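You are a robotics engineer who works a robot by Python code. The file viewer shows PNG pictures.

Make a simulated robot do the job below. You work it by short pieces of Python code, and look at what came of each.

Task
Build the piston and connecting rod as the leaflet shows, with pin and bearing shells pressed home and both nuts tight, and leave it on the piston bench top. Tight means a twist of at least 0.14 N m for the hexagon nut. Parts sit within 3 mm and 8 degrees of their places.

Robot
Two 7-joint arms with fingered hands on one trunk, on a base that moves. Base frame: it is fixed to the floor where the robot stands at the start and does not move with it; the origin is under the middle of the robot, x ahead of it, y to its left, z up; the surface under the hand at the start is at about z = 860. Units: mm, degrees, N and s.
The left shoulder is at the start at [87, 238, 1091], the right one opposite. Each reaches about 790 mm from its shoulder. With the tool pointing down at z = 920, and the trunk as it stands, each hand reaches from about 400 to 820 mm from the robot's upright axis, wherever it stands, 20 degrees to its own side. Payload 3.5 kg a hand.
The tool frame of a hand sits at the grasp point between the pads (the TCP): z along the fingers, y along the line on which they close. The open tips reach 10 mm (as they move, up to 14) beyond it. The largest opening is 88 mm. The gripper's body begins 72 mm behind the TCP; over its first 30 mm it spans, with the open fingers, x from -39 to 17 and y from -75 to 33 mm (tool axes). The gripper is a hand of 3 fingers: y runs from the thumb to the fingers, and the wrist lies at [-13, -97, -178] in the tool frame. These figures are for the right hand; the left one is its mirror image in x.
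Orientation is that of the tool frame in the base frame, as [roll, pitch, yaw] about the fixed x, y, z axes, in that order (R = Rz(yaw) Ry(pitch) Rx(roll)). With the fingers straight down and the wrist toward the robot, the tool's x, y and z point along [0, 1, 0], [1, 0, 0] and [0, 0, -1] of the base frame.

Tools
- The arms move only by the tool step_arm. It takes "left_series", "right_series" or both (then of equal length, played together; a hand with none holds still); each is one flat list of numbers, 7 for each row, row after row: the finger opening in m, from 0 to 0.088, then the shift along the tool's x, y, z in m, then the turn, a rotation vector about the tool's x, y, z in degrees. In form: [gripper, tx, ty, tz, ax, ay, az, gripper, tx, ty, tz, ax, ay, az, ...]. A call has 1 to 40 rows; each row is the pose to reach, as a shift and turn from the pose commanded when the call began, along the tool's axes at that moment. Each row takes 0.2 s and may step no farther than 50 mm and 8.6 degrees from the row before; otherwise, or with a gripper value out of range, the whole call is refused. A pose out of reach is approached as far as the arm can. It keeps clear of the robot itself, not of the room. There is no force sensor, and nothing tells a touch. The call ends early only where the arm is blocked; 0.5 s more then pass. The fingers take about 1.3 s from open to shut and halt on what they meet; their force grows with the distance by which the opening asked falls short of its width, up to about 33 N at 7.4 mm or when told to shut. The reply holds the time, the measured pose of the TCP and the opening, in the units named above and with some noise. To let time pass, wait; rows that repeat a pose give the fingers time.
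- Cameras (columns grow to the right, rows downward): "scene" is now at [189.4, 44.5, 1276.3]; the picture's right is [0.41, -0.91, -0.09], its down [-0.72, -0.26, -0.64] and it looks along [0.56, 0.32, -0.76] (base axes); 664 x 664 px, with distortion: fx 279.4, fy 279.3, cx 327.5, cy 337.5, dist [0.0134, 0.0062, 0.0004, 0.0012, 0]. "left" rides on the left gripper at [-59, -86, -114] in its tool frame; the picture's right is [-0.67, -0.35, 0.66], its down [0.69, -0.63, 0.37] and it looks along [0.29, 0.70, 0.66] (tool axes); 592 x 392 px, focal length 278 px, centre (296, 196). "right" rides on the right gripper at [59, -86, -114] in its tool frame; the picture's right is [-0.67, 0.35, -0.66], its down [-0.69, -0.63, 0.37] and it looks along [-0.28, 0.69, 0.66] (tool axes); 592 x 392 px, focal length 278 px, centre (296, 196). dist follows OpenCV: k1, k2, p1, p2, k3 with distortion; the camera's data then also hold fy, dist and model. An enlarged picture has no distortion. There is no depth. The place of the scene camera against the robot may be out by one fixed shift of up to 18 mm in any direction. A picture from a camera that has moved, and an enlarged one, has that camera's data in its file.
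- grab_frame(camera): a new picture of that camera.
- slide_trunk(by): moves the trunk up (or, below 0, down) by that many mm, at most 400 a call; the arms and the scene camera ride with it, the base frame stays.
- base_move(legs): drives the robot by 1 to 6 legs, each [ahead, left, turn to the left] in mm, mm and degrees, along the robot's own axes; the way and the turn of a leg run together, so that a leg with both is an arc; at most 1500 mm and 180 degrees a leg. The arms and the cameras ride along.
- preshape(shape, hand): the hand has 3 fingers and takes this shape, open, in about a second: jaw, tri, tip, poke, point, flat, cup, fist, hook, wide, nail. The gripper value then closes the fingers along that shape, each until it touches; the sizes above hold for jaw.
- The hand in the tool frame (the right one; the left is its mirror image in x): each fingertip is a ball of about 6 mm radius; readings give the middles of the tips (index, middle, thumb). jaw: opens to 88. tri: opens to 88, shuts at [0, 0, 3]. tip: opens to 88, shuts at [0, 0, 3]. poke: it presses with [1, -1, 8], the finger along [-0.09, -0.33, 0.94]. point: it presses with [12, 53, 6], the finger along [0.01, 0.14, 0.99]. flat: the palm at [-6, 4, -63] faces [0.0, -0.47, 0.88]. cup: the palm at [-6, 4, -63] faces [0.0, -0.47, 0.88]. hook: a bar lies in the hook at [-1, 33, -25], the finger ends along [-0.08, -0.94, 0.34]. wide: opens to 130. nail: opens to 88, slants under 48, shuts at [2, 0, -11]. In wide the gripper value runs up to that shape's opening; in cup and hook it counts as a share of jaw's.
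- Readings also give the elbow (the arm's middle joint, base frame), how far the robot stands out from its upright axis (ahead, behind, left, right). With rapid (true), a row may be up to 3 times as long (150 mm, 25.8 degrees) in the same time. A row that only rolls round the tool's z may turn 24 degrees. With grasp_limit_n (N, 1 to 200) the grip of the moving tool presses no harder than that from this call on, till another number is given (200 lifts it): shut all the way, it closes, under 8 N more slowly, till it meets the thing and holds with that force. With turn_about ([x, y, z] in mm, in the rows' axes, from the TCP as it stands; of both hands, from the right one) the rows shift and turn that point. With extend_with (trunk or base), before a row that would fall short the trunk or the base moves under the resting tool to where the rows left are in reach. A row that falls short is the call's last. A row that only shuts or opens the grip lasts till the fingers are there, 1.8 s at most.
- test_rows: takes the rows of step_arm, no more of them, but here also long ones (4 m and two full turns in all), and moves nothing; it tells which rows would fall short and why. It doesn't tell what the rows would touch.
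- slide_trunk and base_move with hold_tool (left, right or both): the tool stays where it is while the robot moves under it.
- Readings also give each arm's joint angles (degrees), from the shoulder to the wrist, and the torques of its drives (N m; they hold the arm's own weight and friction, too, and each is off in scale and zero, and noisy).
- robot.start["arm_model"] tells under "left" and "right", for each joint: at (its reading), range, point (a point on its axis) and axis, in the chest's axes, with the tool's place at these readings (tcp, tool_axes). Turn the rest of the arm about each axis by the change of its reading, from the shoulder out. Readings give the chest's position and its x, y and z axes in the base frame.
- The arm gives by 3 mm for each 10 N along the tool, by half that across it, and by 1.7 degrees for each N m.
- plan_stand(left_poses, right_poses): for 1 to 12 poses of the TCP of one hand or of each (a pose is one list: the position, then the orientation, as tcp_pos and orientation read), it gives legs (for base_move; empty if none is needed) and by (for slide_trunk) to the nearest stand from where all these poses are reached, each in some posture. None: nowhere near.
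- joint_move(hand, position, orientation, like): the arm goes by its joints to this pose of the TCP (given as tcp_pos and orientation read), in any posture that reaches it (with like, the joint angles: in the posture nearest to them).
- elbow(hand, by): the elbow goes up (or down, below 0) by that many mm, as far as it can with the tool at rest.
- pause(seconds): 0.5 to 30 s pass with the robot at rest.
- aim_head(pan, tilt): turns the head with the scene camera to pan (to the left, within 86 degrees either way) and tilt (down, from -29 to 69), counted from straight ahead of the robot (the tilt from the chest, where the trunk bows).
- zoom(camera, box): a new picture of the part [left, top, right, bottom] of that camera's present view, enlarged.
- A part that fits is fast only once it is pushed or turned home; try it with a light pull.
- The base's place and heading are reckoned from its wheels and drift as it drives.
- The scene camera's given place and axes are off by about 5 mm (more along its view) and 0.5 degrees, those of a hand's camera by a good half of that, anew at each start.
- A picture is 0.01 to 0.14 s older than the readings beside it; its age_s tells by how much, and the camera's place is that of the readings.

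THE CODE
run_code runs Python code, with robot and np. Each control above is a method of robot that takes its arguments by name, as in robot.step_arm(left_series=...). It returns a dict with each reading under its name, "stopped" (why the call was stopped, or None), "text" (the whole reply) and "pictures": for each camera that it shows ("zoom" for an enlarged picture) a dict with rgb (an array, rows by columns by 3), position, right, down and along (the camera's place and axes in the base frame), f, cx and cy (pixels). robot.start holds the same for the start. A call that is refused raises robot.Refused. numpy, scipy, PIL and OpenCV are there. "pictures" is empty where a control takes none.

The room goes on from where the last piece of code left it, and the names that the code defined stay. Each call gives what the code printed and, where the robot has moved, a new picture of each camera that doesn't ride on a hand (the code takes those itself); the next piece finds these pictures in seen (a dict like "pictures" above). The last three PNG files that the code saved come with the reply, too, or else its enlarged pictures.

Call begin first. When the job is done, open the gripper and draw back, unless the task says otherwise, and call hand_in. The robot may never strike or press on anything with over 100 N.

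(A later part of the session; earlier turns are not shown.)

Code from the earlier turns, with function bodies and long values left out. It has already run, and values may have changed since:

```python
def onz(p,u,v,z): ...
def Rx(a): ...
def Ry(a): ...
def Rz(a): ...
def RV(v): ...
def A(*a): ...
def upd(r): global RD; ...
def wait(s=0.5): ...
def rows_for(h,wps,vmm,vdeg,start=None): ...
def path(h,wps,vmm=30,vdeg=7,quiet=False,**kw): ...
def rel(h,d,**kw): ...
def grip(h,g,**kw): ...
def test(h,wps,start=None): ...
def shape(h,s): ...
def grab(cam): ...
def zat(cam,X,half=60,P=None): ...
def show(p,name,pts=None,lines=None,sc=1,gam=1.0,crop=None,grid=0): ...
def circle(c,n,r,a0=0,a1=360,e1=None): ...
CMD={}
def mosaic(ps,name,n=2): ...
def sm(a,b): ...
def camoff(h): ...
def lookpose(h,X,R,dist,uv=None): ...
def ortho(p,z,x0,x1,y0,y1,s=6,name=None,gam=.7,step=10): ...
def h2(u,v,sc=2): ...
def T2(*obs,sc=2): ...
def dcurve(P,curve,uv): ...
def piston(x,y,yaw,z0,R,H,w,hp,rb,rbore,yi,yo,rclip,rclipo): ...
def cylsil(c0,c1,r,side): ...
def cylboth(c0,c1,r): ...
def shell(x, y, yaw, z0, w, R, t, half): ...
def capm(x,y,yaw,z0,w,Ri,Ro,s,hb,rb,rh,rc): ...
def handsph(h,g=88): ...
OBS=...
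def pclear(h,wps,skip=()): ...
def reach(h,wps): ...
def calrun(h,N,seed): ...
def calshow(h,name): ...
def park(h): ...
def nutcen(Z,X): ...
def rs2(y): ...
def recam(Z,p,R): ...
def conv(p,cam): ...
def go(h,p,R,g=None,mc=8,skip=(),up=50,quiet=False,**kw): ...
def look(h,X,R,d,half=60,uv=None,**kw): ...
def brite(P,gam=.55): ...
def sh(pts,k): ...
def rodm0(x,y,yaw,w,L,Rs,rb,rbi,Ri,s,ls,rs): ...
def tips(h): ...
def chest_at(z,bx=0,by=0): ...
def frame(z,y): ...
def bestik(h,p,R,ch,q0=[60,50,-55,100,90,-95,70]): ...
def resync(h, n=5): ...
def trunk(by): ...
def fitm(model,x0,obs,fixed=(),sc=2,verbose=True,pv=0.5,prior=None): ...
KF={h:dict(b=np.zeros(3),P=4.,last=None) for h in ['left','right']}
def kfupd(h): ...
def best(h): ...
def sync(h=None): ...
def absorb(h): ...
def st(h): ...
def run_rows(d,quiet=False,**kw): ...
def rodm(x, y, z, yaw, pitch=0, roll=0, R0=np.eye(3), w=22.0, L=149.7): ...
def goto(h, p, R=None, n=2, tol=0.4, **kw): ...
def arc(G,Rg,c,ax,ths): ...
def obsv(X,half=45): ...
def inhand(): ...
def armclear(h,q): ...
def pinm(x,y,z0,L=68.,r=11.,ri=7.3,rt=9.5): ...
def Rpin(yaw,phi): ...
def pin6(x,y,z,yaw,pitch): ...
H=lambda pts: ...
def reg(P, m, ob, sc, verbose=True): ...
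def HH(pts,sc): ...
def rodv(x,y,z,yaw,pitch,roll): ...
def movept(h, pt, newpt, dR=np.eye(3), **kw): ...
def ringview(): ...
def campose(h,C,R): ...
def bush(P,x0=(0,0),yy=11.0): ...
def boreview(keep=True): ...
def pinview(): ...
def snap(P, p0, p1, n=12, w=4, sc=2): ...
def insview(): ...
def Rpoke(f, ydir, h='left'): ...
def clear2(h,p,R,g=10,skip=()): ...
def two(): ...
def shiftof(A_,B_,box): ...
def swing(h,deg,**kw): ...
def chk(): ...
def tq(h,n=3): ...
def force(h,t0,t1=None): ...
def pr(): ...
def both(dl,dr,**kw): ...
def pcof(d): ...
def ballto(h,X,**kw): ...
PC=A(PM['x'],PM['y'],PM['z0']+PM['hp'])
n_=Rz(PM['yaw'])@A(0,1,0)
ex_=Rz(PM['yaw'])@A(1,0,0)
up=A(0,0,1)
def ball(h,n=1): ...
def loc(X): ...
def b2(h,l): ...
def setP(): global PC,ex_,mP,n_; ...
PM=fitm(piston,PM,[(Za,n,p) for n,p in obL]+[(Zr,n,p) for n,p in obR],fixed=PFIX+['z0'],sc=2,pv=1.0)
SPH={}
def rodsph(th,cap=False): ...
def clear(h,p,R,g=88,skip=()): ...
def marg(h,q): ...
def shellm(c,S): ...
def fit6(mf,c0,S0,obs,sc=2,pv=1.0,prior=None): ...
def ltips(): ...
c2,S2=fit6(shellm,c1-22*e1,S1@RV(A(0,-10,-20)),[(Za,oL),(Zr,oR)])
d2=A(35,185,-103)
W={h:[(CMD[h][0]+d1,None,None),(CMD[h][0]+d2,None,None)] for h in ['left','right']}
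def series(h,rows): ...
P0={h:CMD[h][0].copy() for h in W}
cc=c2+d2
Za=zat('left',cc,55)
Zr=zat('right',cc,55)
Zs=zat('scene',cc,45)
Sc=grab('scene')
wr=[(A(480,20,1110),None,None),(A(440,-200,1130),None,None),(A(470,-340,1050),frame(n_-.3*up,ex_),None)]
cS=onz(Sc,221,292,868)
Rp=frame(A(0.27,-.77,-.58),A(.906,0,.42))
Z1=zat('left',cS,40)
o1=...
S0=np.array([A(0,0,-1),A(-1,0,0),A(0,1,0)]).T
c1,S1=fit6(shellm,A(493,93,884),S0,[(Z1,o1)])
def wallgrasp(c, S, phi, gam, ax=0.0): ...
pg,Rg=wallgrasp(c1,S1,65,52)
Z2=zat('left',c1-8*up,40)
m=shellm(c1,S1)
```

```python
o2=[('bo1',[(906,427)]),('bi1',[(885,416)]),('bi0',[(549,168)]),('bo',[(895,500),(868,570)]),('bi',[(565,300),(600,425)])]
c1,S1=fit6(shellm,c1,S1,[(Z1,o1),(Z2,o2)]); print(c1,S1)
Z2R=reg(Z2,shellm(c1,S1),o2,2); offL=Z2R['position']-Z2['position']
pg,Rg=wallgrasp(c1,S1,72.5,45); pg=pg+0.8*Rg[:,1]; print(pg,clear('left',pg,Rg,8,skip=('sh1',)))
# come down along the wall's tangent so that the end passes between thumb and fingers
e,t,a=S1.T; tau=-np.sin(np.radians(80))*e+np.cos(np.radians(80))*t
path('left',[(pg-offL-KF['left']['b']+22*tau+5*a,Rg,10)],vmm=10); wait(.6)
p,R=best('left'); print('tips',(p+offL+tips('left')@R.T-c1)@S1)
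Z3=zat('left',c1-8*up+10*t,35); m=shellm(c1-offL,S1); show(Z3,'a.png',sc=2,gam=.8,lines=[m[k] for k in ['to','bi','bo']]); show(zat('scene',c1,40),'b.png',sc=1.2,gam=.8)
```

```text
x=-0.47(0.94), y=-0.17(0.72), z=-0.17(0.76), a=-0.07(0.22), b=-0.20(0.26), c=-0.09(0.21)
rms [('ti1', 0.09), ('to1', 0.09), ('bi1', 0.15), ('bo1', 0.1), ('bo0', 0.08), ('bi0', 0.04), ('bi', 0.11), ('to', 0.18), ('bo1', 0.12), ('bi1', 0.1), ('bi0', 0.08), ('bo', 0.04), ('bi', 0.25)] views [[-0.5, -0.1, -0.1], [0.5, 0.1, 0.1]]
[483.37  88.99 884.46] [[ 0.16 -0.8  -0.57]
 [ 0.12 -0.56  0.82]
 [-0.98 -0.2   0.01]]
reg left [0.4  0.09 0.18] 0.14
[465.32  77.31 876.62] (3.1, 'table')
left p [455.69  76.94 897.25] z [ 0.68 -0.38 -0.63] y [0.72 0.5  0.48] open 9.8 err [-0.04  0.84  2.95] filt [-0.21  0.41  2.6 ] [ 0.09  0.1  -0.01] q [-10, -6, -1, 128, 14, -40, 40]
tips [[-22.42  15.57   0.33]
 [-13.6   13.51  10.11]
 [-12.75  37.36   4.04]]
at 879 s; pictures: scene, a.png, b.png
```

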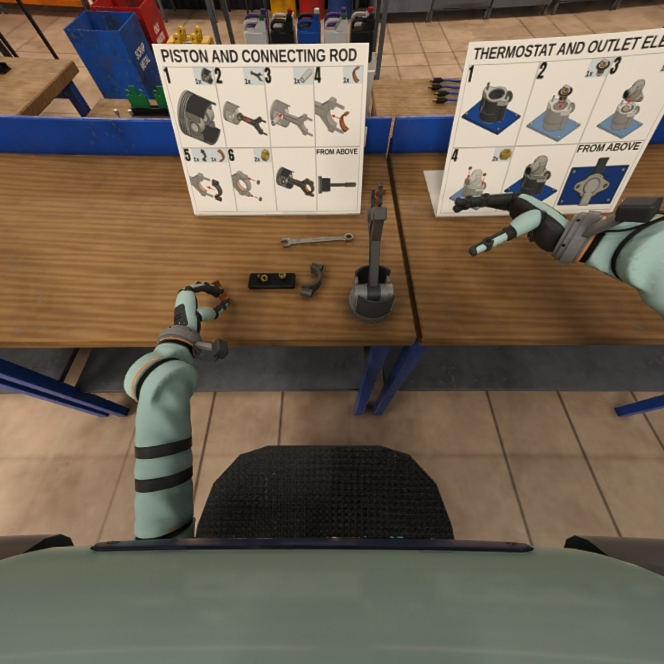

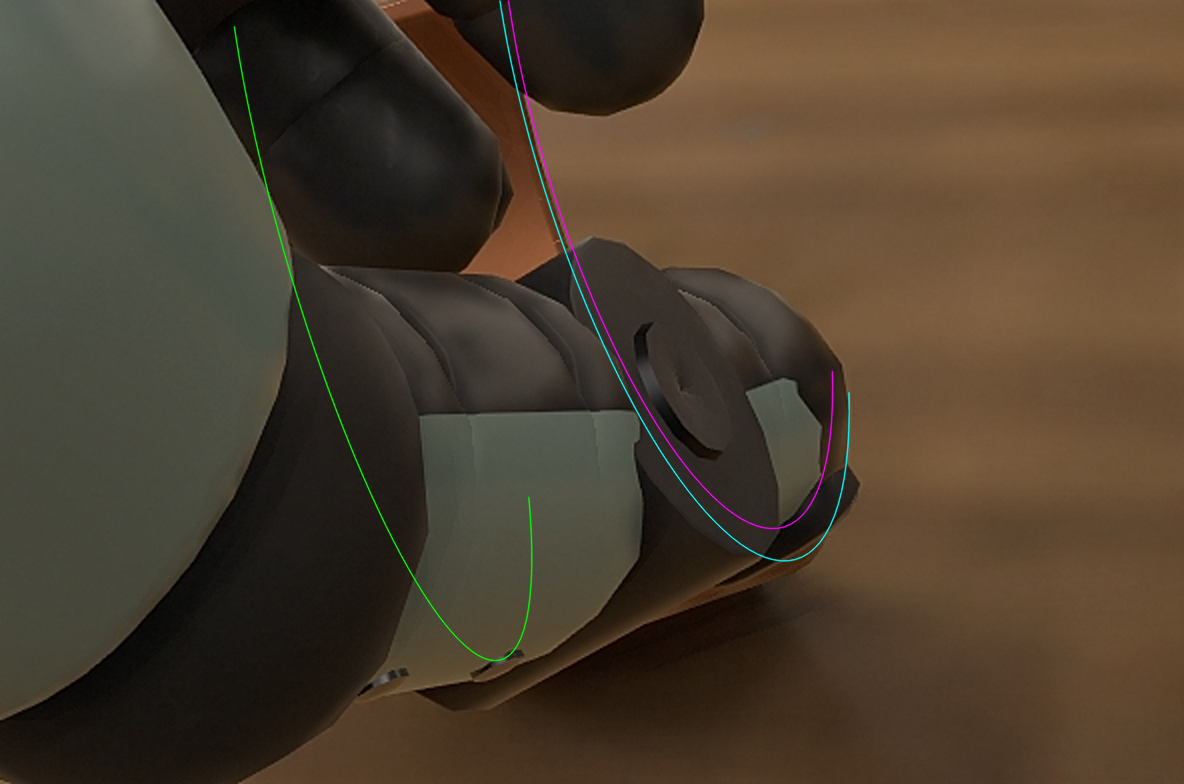

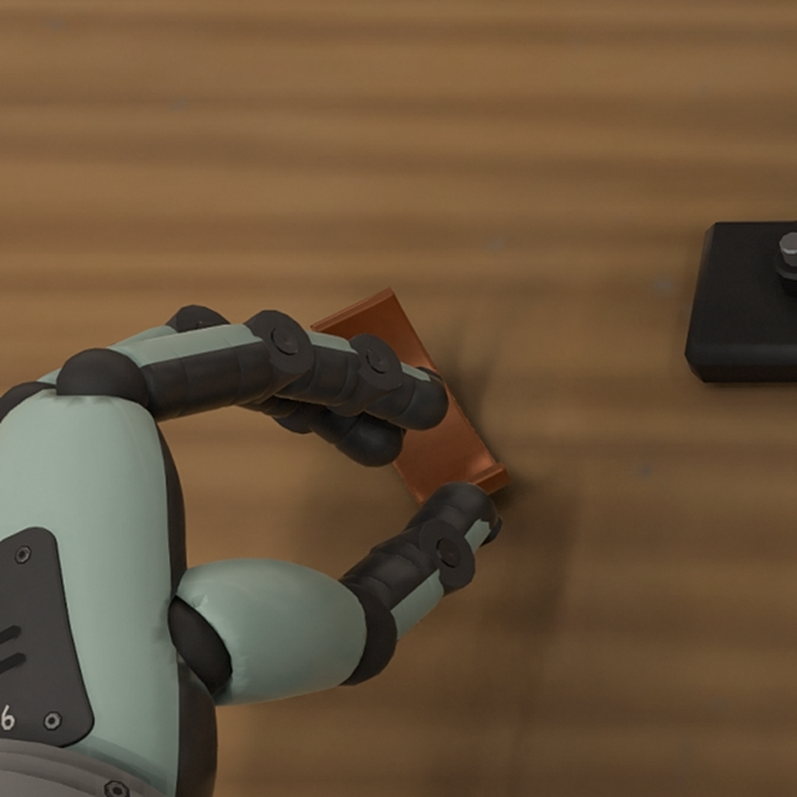

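```python
path('left',[(pg-offL-KF['left']['b'],Rg,10)],vmm=6); wait(.6)
def ltips():
    p,R=best('left'); X=(p+offL+tips('left')@R.T-c1)@S1
    return np.c_[np.hypot(X[:,0],X[:,1]),np.degrees(np.arctan2(X[:,1],X[:,0])),X[:,2]]
print(ltips()); Zs0=zat('scene',c1,35)
grip('left',4,grasp_limit_n=5); print(ltips()); Zs1=zat('scene',c1,35)
grip('left',0.3,grasp_limit_n=5); wait(.6); print(ltips(),tips('left'),RD['left_opening']); Zs2=zat('scene',c1,35)
mosaic([Zs0,Zs1,Zs2],'b.png'); show(zat('left',c1-8*up+10*t,35),'a.png',sc=2,gam=.7)
```

```text
left p [465.2   76.59 875.93] z [ 0.68 -0.38 -0.62] y [0.72 0.5  0.48] open 9.8 err [ 0.49 -1.12  1.37] filt [ 0.08 -0.22  2.09] [0.01 0.   0.05] q [-9, -1, -4, 124, 7, -35, 49]
[[12.34 90.29 -5.56]
 [13.52 49.64  4.22]
 [35.47 74.29 -1.89]]
left p [465.2   76.59 875.93] z [ 0.68 -0.38 -0.63] y [0.72 0.5  0.48] open 6.7 err [ 0.17 -1.16  1.47] filt [ 0.08 -0.22  2.09] [0.09 0.1  0.09] q [-9, -1, -4, 124, 7, -35, 49]
[[17.56 86.34 -4.15]
 [14.67 55.91  5.28]
 [29.37 77.56 -0.83]]
left p [465.2   76.59 875.93] z [ 0.68 -0.38 -0.63] y [0.72 0.5  0.48] open 5.5 err [ 0.17 -1.16  1.47] filt [ 0.08 -0.22  2.09] [0.09 0.1  0.09] q [-9, -1, -4, 124, 7, -35, 49]
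[[18.97 90.38 -5.36]
 [15.69 52.66  3.72]
 [28.93 76.51 -1.25]] [[-5.7  4.9  1.9]
 [ 8.6  8.2  3.4]
 [-0.1 -5.9  1.7]] 4.4
at 883 s; pictures: scene, b.png, a.png
```

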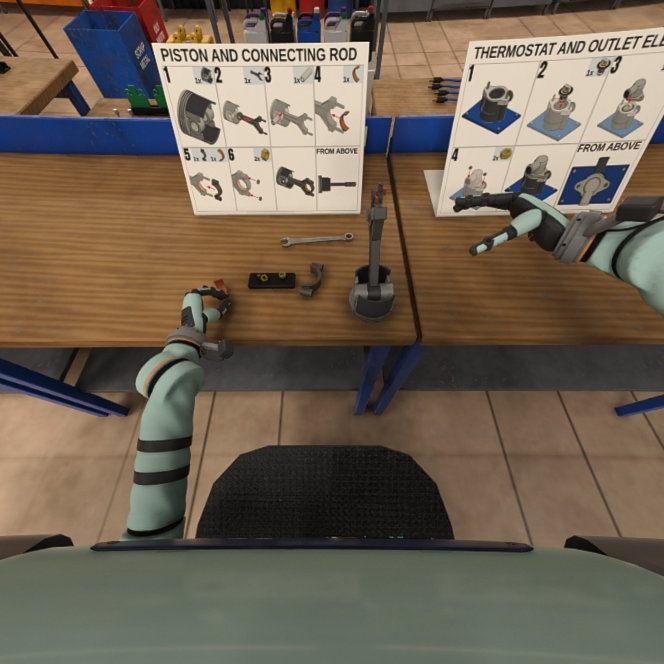

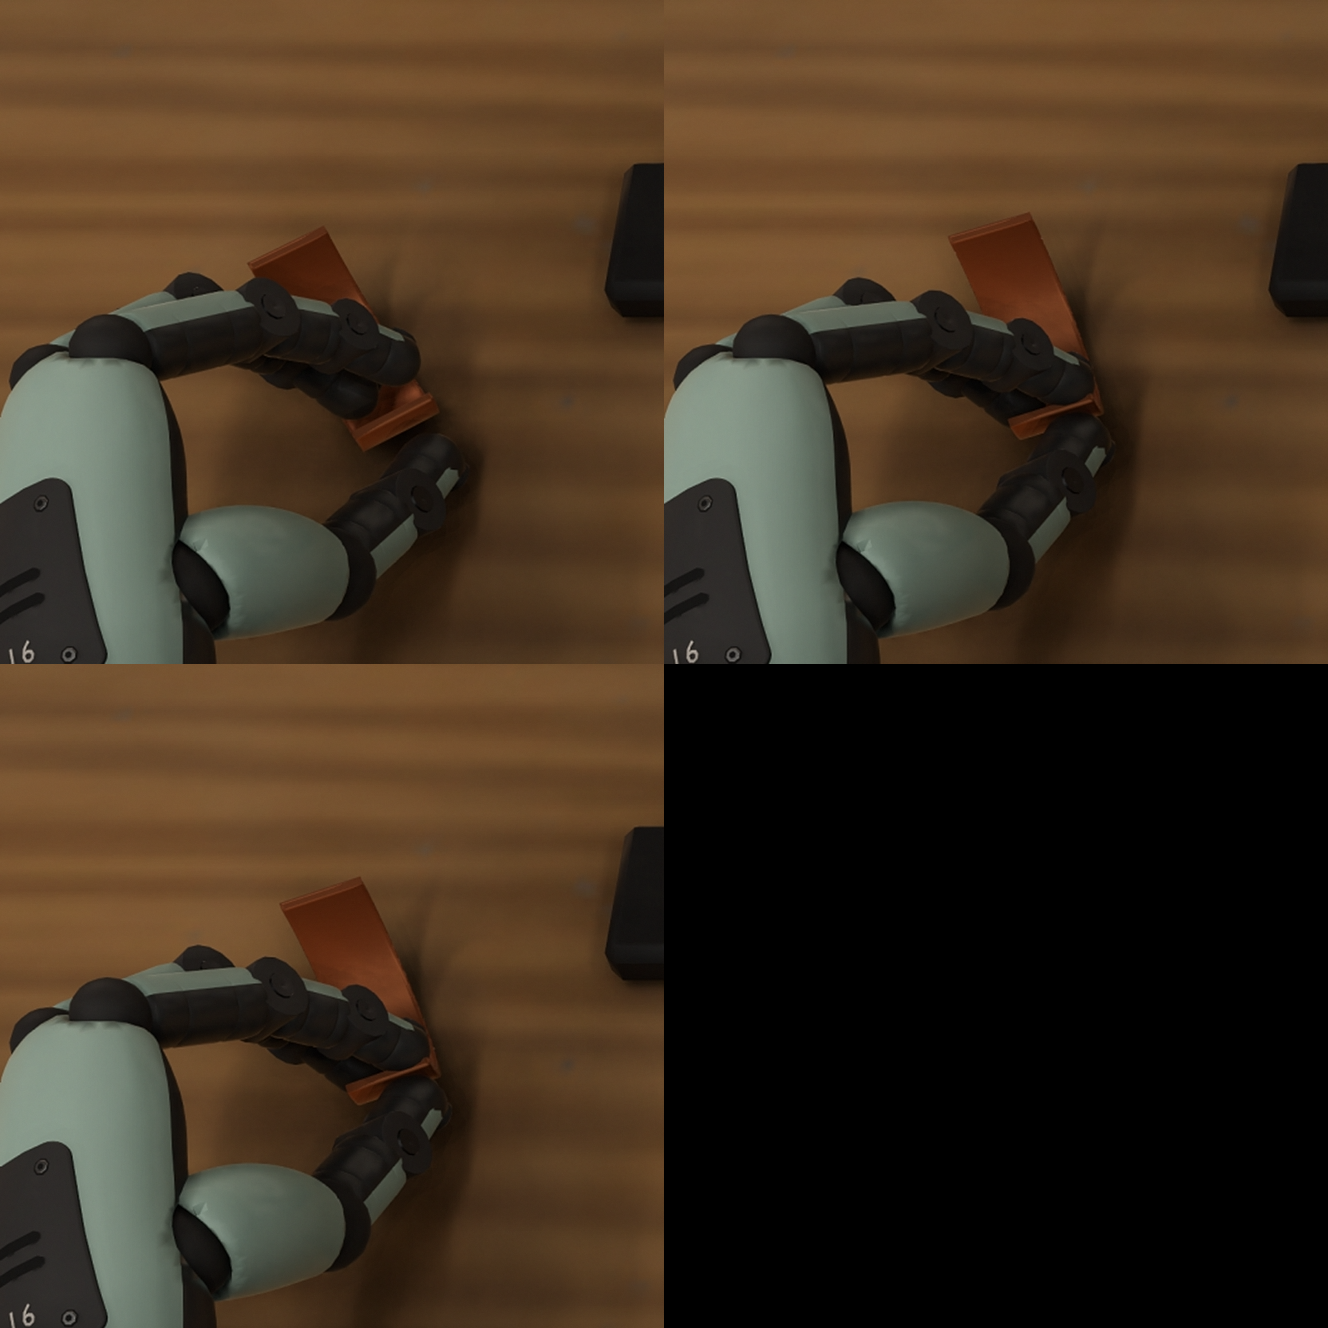

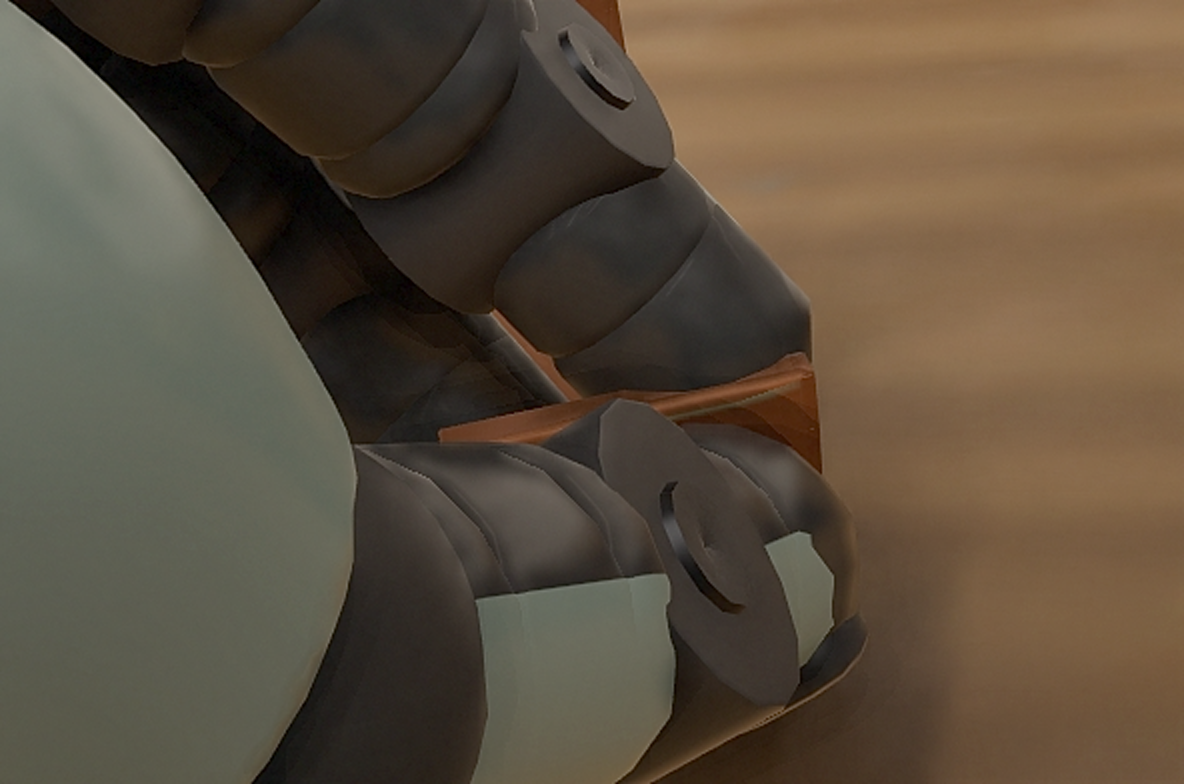

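```python
p,R=best('left'); crel=R.T@(c1-offL-p); Srel=R.T@S1
rel('left',A(0,0,9),vmm=4,quiet=True); wait(.5); Zs0=zat('scene',c1+9*up,40); print(tips('left'),RD['left_opening'])
cc=CMD['left'][0]+CMD['left'][1]@crel; a=S1[:,2]
w=arc(*CMD['left'],cc,a,np.linspace(0,60,13)[1:]); print(test('left',w)[:200],pclear('left',w,skip=('sh1',)))
path('left',w,vmm=6,vdeg=4); wait(.6); print(tips('left'),RD['left_opening'])
Zs1=zat('scene',c1+9*up,40); Za=zat('left',cc,45); mosaic([Zs0,Zs1],'b.png'); show(Za,'a.png',sc=2,gam=.7)
```

```text
[[-5.7  4.9  1.9]
 [ 9.1  7.   2.8]
 [-0.1 -5.9  1.7]] 4.4
every row is in reach
left fingertips at the last pose, as now bent (base frame): [[435.0, 393.0, 907.0], [426.0, 397.0, 897.0], [425.0, 387.0, 910.0]] (11.0, 'table')
left p [467.39  79.07 907.47] z [ 0.1  -0.78 -0.61] y [ 0.7   0.49 -0.52] open 4.8 err [-0.96  0.57  1.57] filt [-0.76  0.37  1.74] [ 0.02 -0.02 -0.03] q [18, 17, 8, 120, 76, -119, 116]
[[-5.7  4.9  1.9]
 [ 8.9  6.9  2. ]
 [-0.4 -5.8  1.1]] 4.8
at 891 s; pictures: scene, b.png, a.png
```

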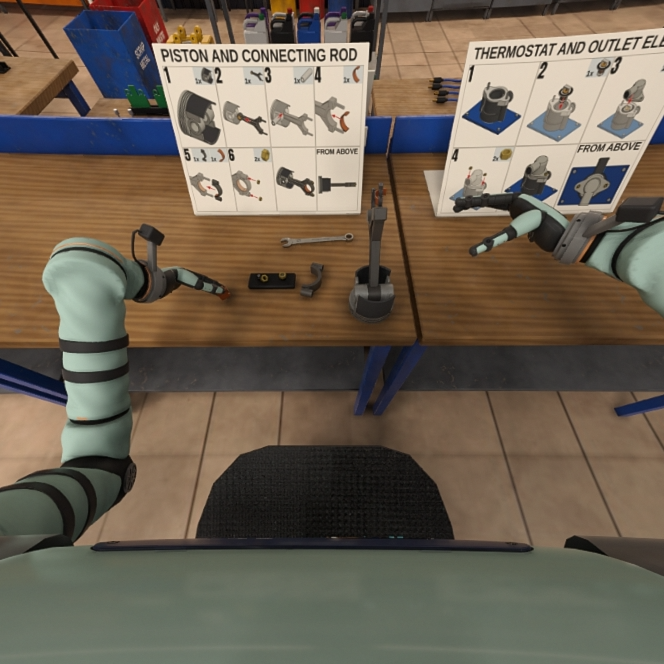

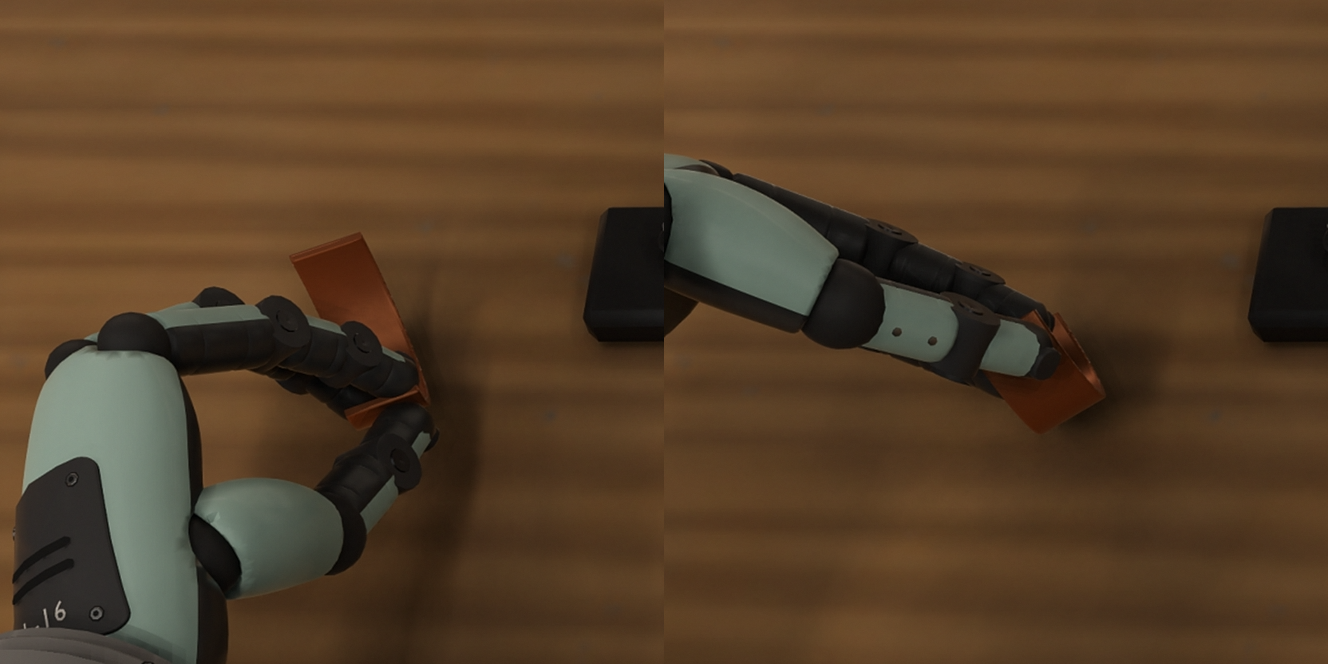

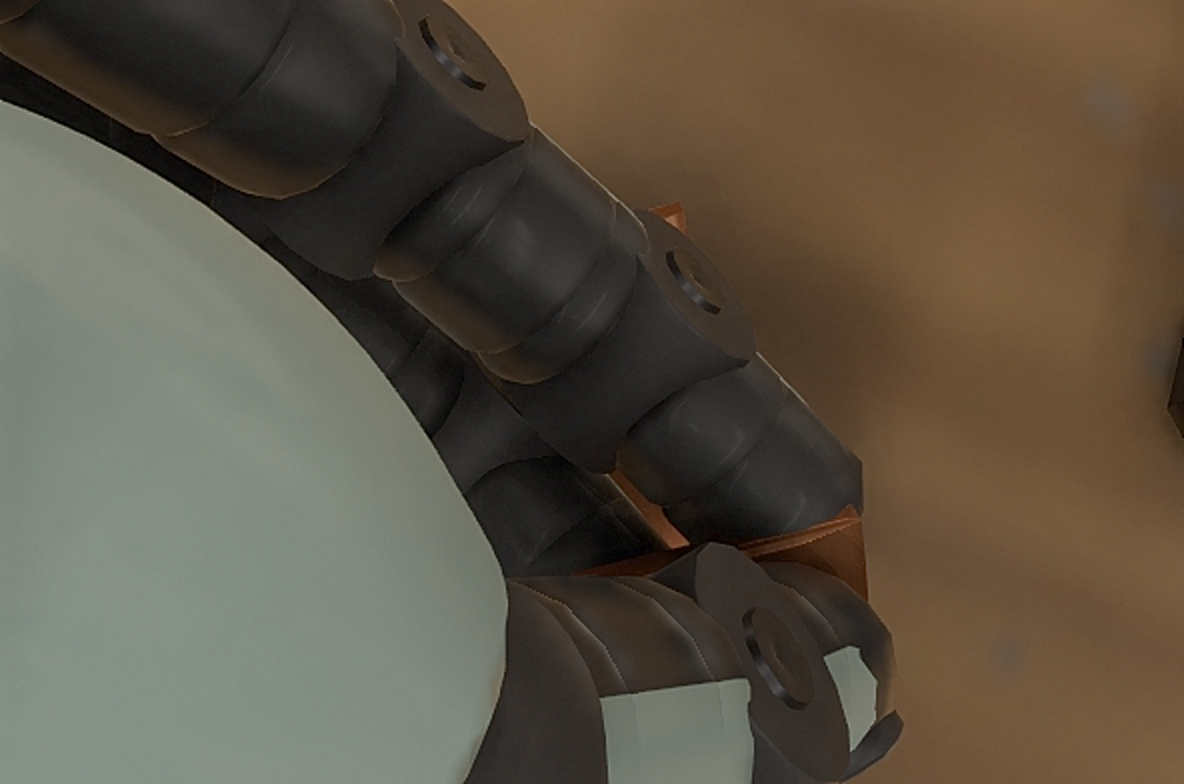

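```python
Zs_ref=zat('scene',cc,30); Za_ref=Za
Rh39=RV(n_*39)@frame(n_,ex_); d39=RV(n_*39)@up
pG=PC+86*d39
w=[(pG-75*n_+A(0,0,10),Rh39,50)]; print(test('right',w)[:100],pclear('right',w))
path('right',w); wait(.6)
Zr=zat('right',PC+75*d39,125); Zr2=zat('right',PC,50); Zs=zat('scene',PC+70*d39,110)
show(Zr,'a.png',sc=2,gam=.7); show(Zr2,'b.png',sc=2,gam=.7); show(Zs,'c.png',sc=1.5,gam=.7)
```

```text
every row is in reach
right fingertips at the last pose, as now bent (base frame): [[579.0, 43.0, 94 (52.0, 'piston')
right p [ 513.14 -293.    974.58] z [0.02 1.   0.  ] y [ 0.77 -0.01 -0.63] open 50.4 err [-0.48  2.01 -1.72] filt [-0.69  2.   -1.55] [0.  0.2 0. ] q [30, 60, -30, 103, 118, -39, 83]
at 893 s; pictures: scene, a.png, b.png, c.png
```

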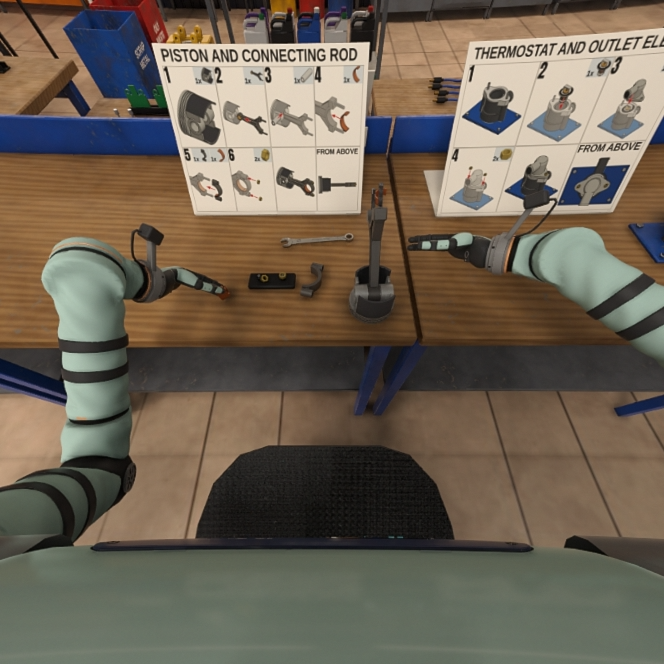

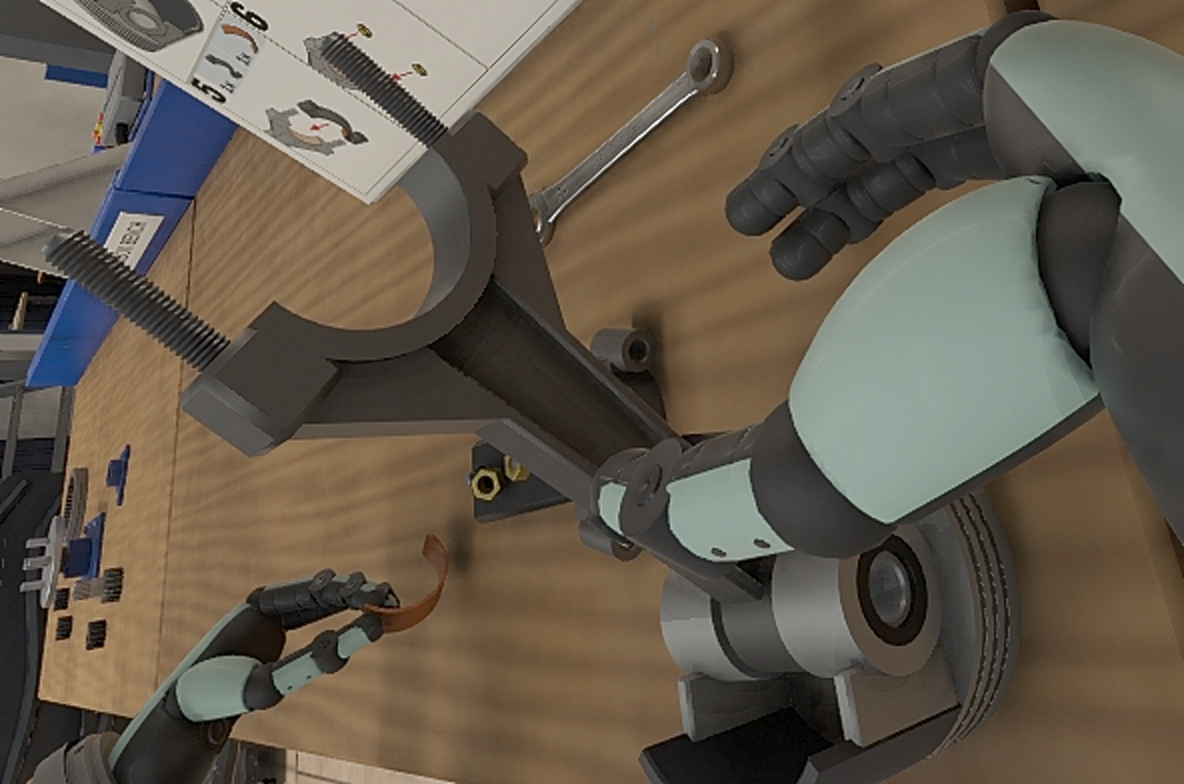

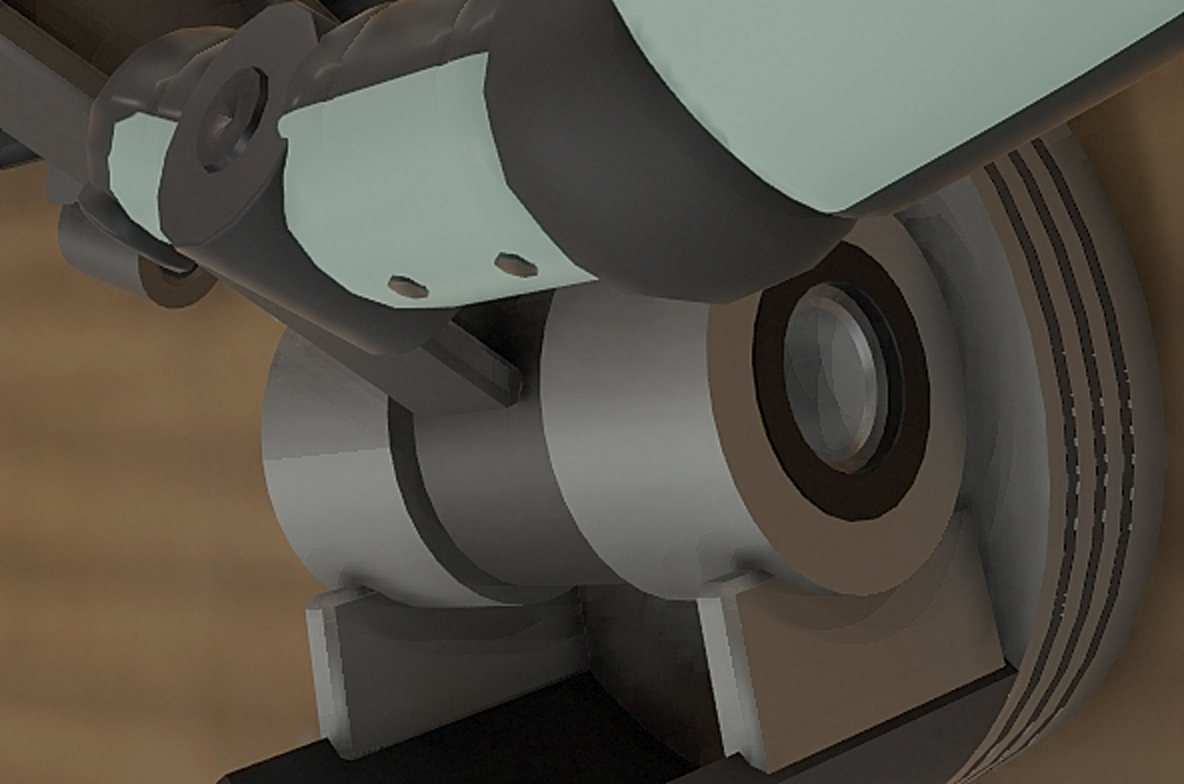

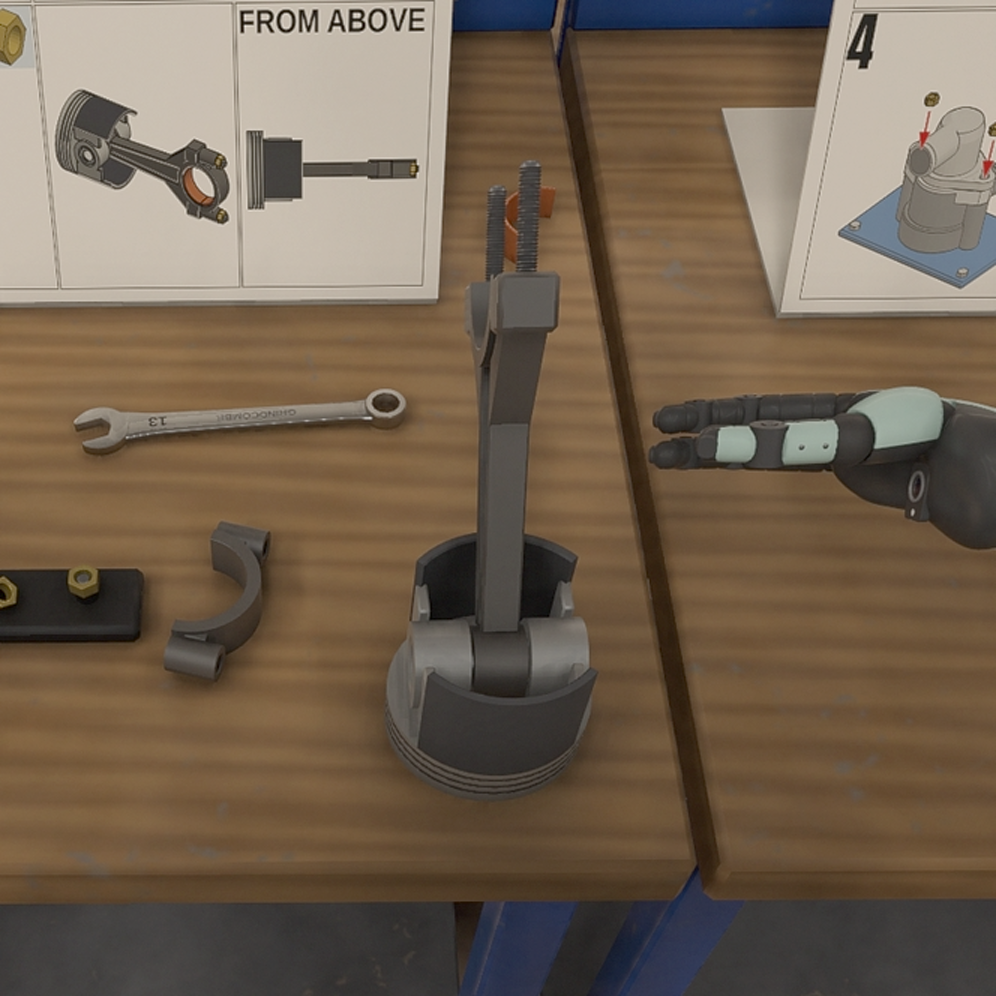

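```python
def bigend(B,S):
    # B bore centre; S columns: t (far), n (left), d (along the rod)
    t,n,d=S.T; o={}
    for k,sg in (('L',1),('R',-1)):
        c=B+sg*11*n; o['bi'+k]=circle(c,n,25,-90,90,-d); o['bo'+k]=circle(c,n,31.3,-55,55,-d); o['cn'+k]=c-25*t; o['cf'+k]=c+25*t
    for k,sg in (('n',-1),('f',1)):
        b0=B+sg*36*t; o['S'+k]=cylboth(b0,b0+35*d,3.7); o['T'+k]=b0+35*d; o['F'+k]=b0
    o['B']=B; o['S']=S
    return o
def assy(x,y,yaw,th,dy,roll=0.):
    m=piston(**dict(PM,x=x,y=y,yaw=yaw)); S=Rz(yaw)@Rx(roll)@Ry(th); c=A(x,y,PM['z0']+PM['hp']-.5)+dy*S[:,1]
    m.update(bigend(c+149.7*S[:,2],S)); m['c']=c
    return m
oa=[('cnR',[(273,301)]),('cfR',[(430,148)]),('cfL',[(397,183)]),('biR',[(330,328),(400,322),(450,290),(470,230),(460,185)]),('biL',[(425,220),(435,265)]),('boR',[(400,355),(470,308),(496,230)]),('Tn',[(57,243)]),('Tf',[(325,42)])]
ob=[('Ro',[(707,350),(730,480),(800,580),(865,595),(940,545),(966,420)]),('Ri',[(541,380),(570,520),(640,592)]),('Li',[(388,420),(420,520),(470,590)]),('Lo',[(262,430),(300,560)])]
AS=fitm(assy,dict(x=461.,y=-219.,yaw=-1.,th=39.,dy=0.,roll=0.),[(Zr,n,p) for n,p in oa]+[(Zr2,n,p) for n,p in ob],sc=2,prior={'dy':1,'roll':1})
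def setA():
    global mA
    PM.update(x=AS['x'],y=AS['y'],yaw=AS['yaw']); setP(); mA=assy(**AS); SPH['rod']=rodsph(AS['th'])
setA(); show(Zr,'a.png',sc=2,gam=.7,lines=[mA[k] for k in ['biR','biL','boR','Ro','Lo','top']],pts=[mA['Tn'],mA['Tf']])
S=mA['S']; Rh39=frame(S[:,1],S[:,0]); pG=mA['c']+86*S[:,2]-2*S[:,1]; print(pG,clear('right',pG,Rh39,42,skip=('rod',)))
path('right',[(pG-35*S[:,1]-KF['right']['b'],Rh39,42),(pG-KF['right']['b'],Rh39,42)],vmm=12); wait(.6); st('right')
show(zat('right',pG,55),'b.png',sc=2,gam=.7); show(zat('scene',pG,55),'c.png',sc=1.2,gam=.7)
```

```text
x=461.04(0.08), y=-218.31(0.08), yaw=-0.23(0.17), th=39.21(0.08), dy=1.67(0.61), roll=-1.19(0.25)
rms [('cnR', 0.71), ('cfR', 0.32), ('cfL', 0.16), ('biR', 0.48), ('biL', 0.21), ('boR', 0.38), ('Tn', 1.02), ('Tf', 0.78), ('Ro', 0.58), ('Ri', 0.67), ('Li', 0.93), ('Lo', 1.16)] views []
[ 515.42 -217.47  965.42] (18.6, 'piston')
right p [ 515.48 -217.12  965.67] z [ 0.    1.   -0.02] y [ 0.78 -0.02 -0.63] open 42.3 err [-0.78  2.36 -1.1 ] filt [-0.81  2.17 -1.24] [-0.07 -0.13  0.08] q [39, 55, -42, 105, 97, -32, 101]
right p [ 515.48 -217.12  965.67] z [ 0.    1.   -0.02] y [ 0.78 -0.02 -0.63] open 42.3 err [-0.83  2.07 -1.1 ] filt [-0.81  2.17 -1.24] [-0.07 -0.13  0.08] q [39, 56, -42, 105, 97, -32, 101]
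at 895 s; pictures: scene, a.png, b.png, c.png
```

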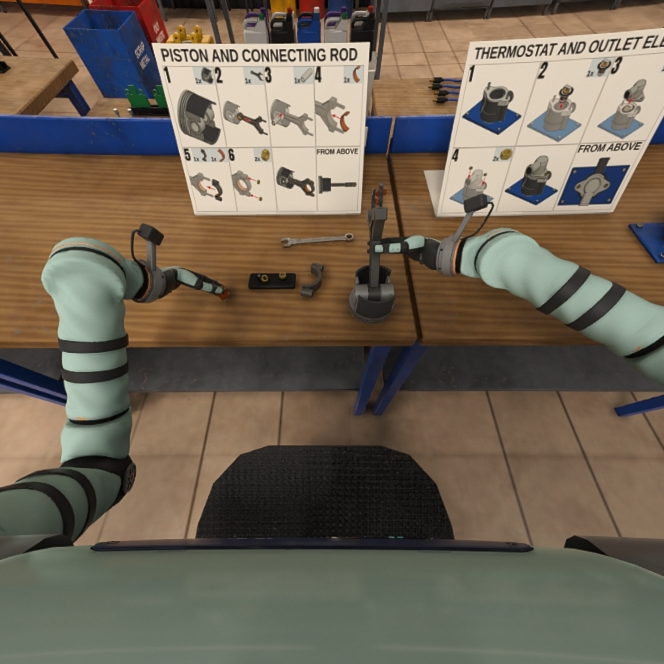

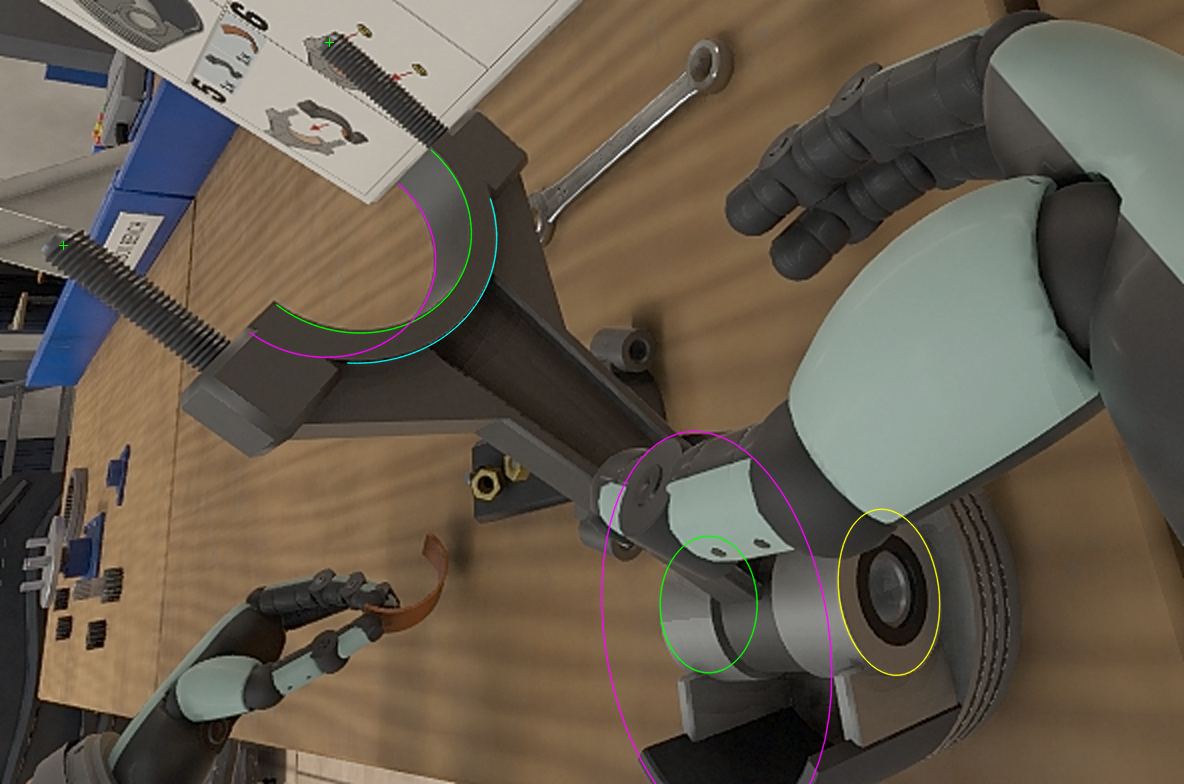

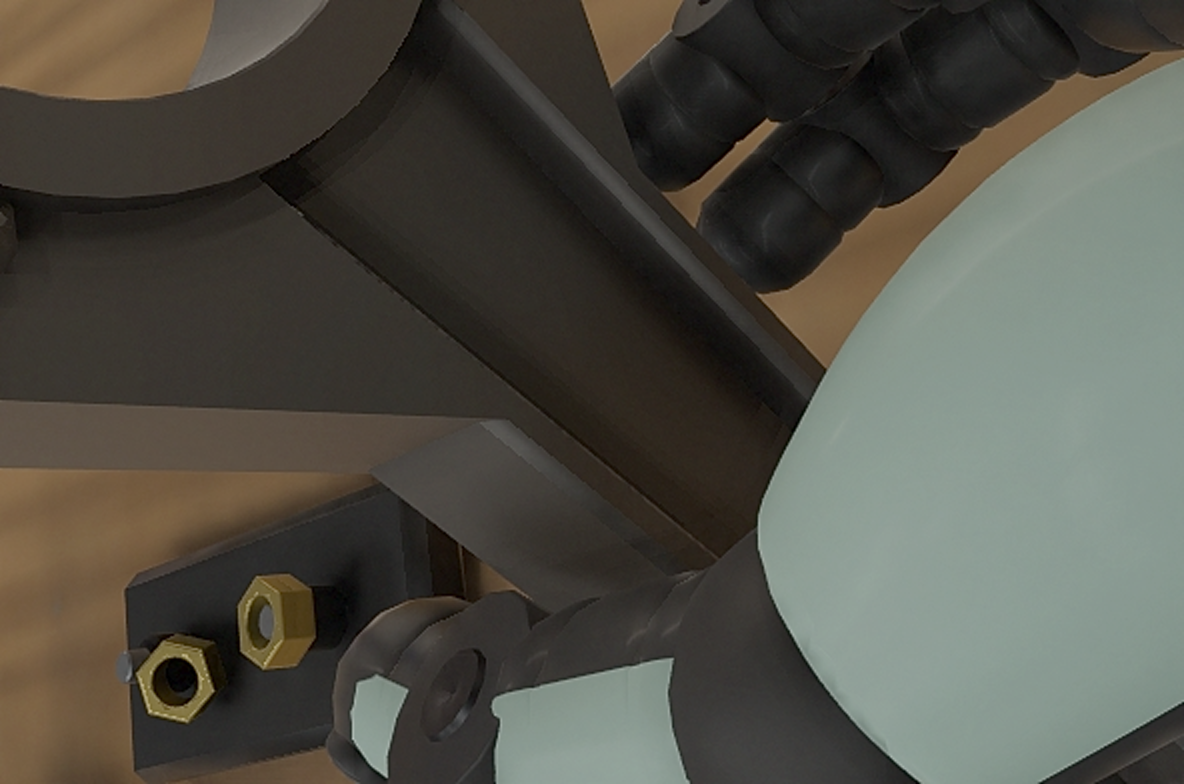

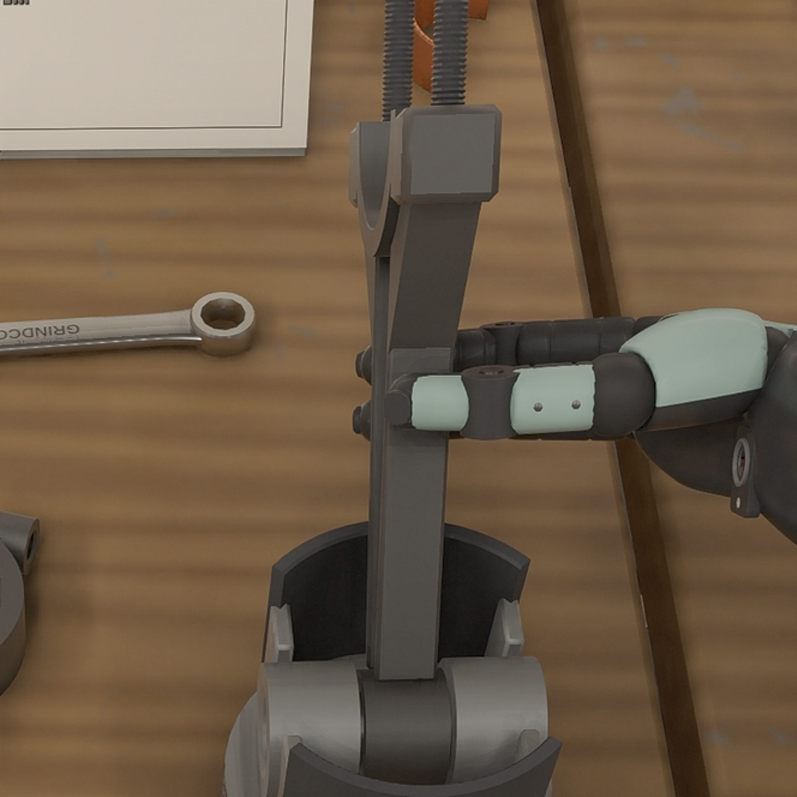

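```python
rel('right',-3*n_,quiet=True)
grip('right',32,grasp_limit_n=14); grip('right',0,grasp_limit_n=14); wait(.5); print(RD['right_opening'],tips('right'))
Zg=zat('right',pG+30*S[:,2],80)
swing('right',-39.2); wait(.6); print(RD['right_opening'],tips('right'))
AS['th']=0.; setA()
Zr=zat('right',mA['B'],75); Zs=zat('scene',mA['B']-50*up,120)
show(Zr,'a.png',sc=2,gam=.7,lines=[mA[k] for k in ['biR','biL','boR']],pts=[mA['Tn'],mA['Tf']]); show(Zs,'b.png',sc=1.5,gam=.7)
mosaic([Zs_ref,zat('scene',cc,30)],'c.png')
```

```text
right p [ 515.8  -220.65  965.72] z [ 0.    1.   -0.02] y [ 0.78 -0.02 -0.63] open 32.3 err [ 0.15  0.93 -1.2 ] filt [-0.47  1.64 -1.18] [-0.07 -0.13 -0.02] q [38, 56, -41, 105, 98, -32, 100]
right p [ 515.83 -220.8   965.9 ] z [ 0.    1.   -0.02] y [ 0.78 -0.02 -0.63] open 23.1 err [-0.4   1.23 -0.7 ] filt [-0.45  1.49 -1.  ] [-0.07 -0.13  0.08] q [38, 56, -41, 105, 98, -32, 100]
22.2 [[  5.1  17.1   2.5]
 [ -9.5  15.9   2.7]
 [  0.8 -17.7   2.3]]
right p [ 461.24 -222.13  985.89] z [ 0.01  1.   -0.02] y [ 1.   -0.01 -0.  ] open 21.5 err [-0.65 -0.54 -0.54] filt [-0.61 -0.06 -0.65] [-0.25  0.2   0.18] q [17, 46, -26, 114, 105, -17, 40]
21.5 [[  5.1  17.1   2.5]
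 [ -9.5  15.9   2.7]
 [  0.8 -17.7   2.3]]
at 904 s; pictures: scene, a.png, b.png, c.png
```

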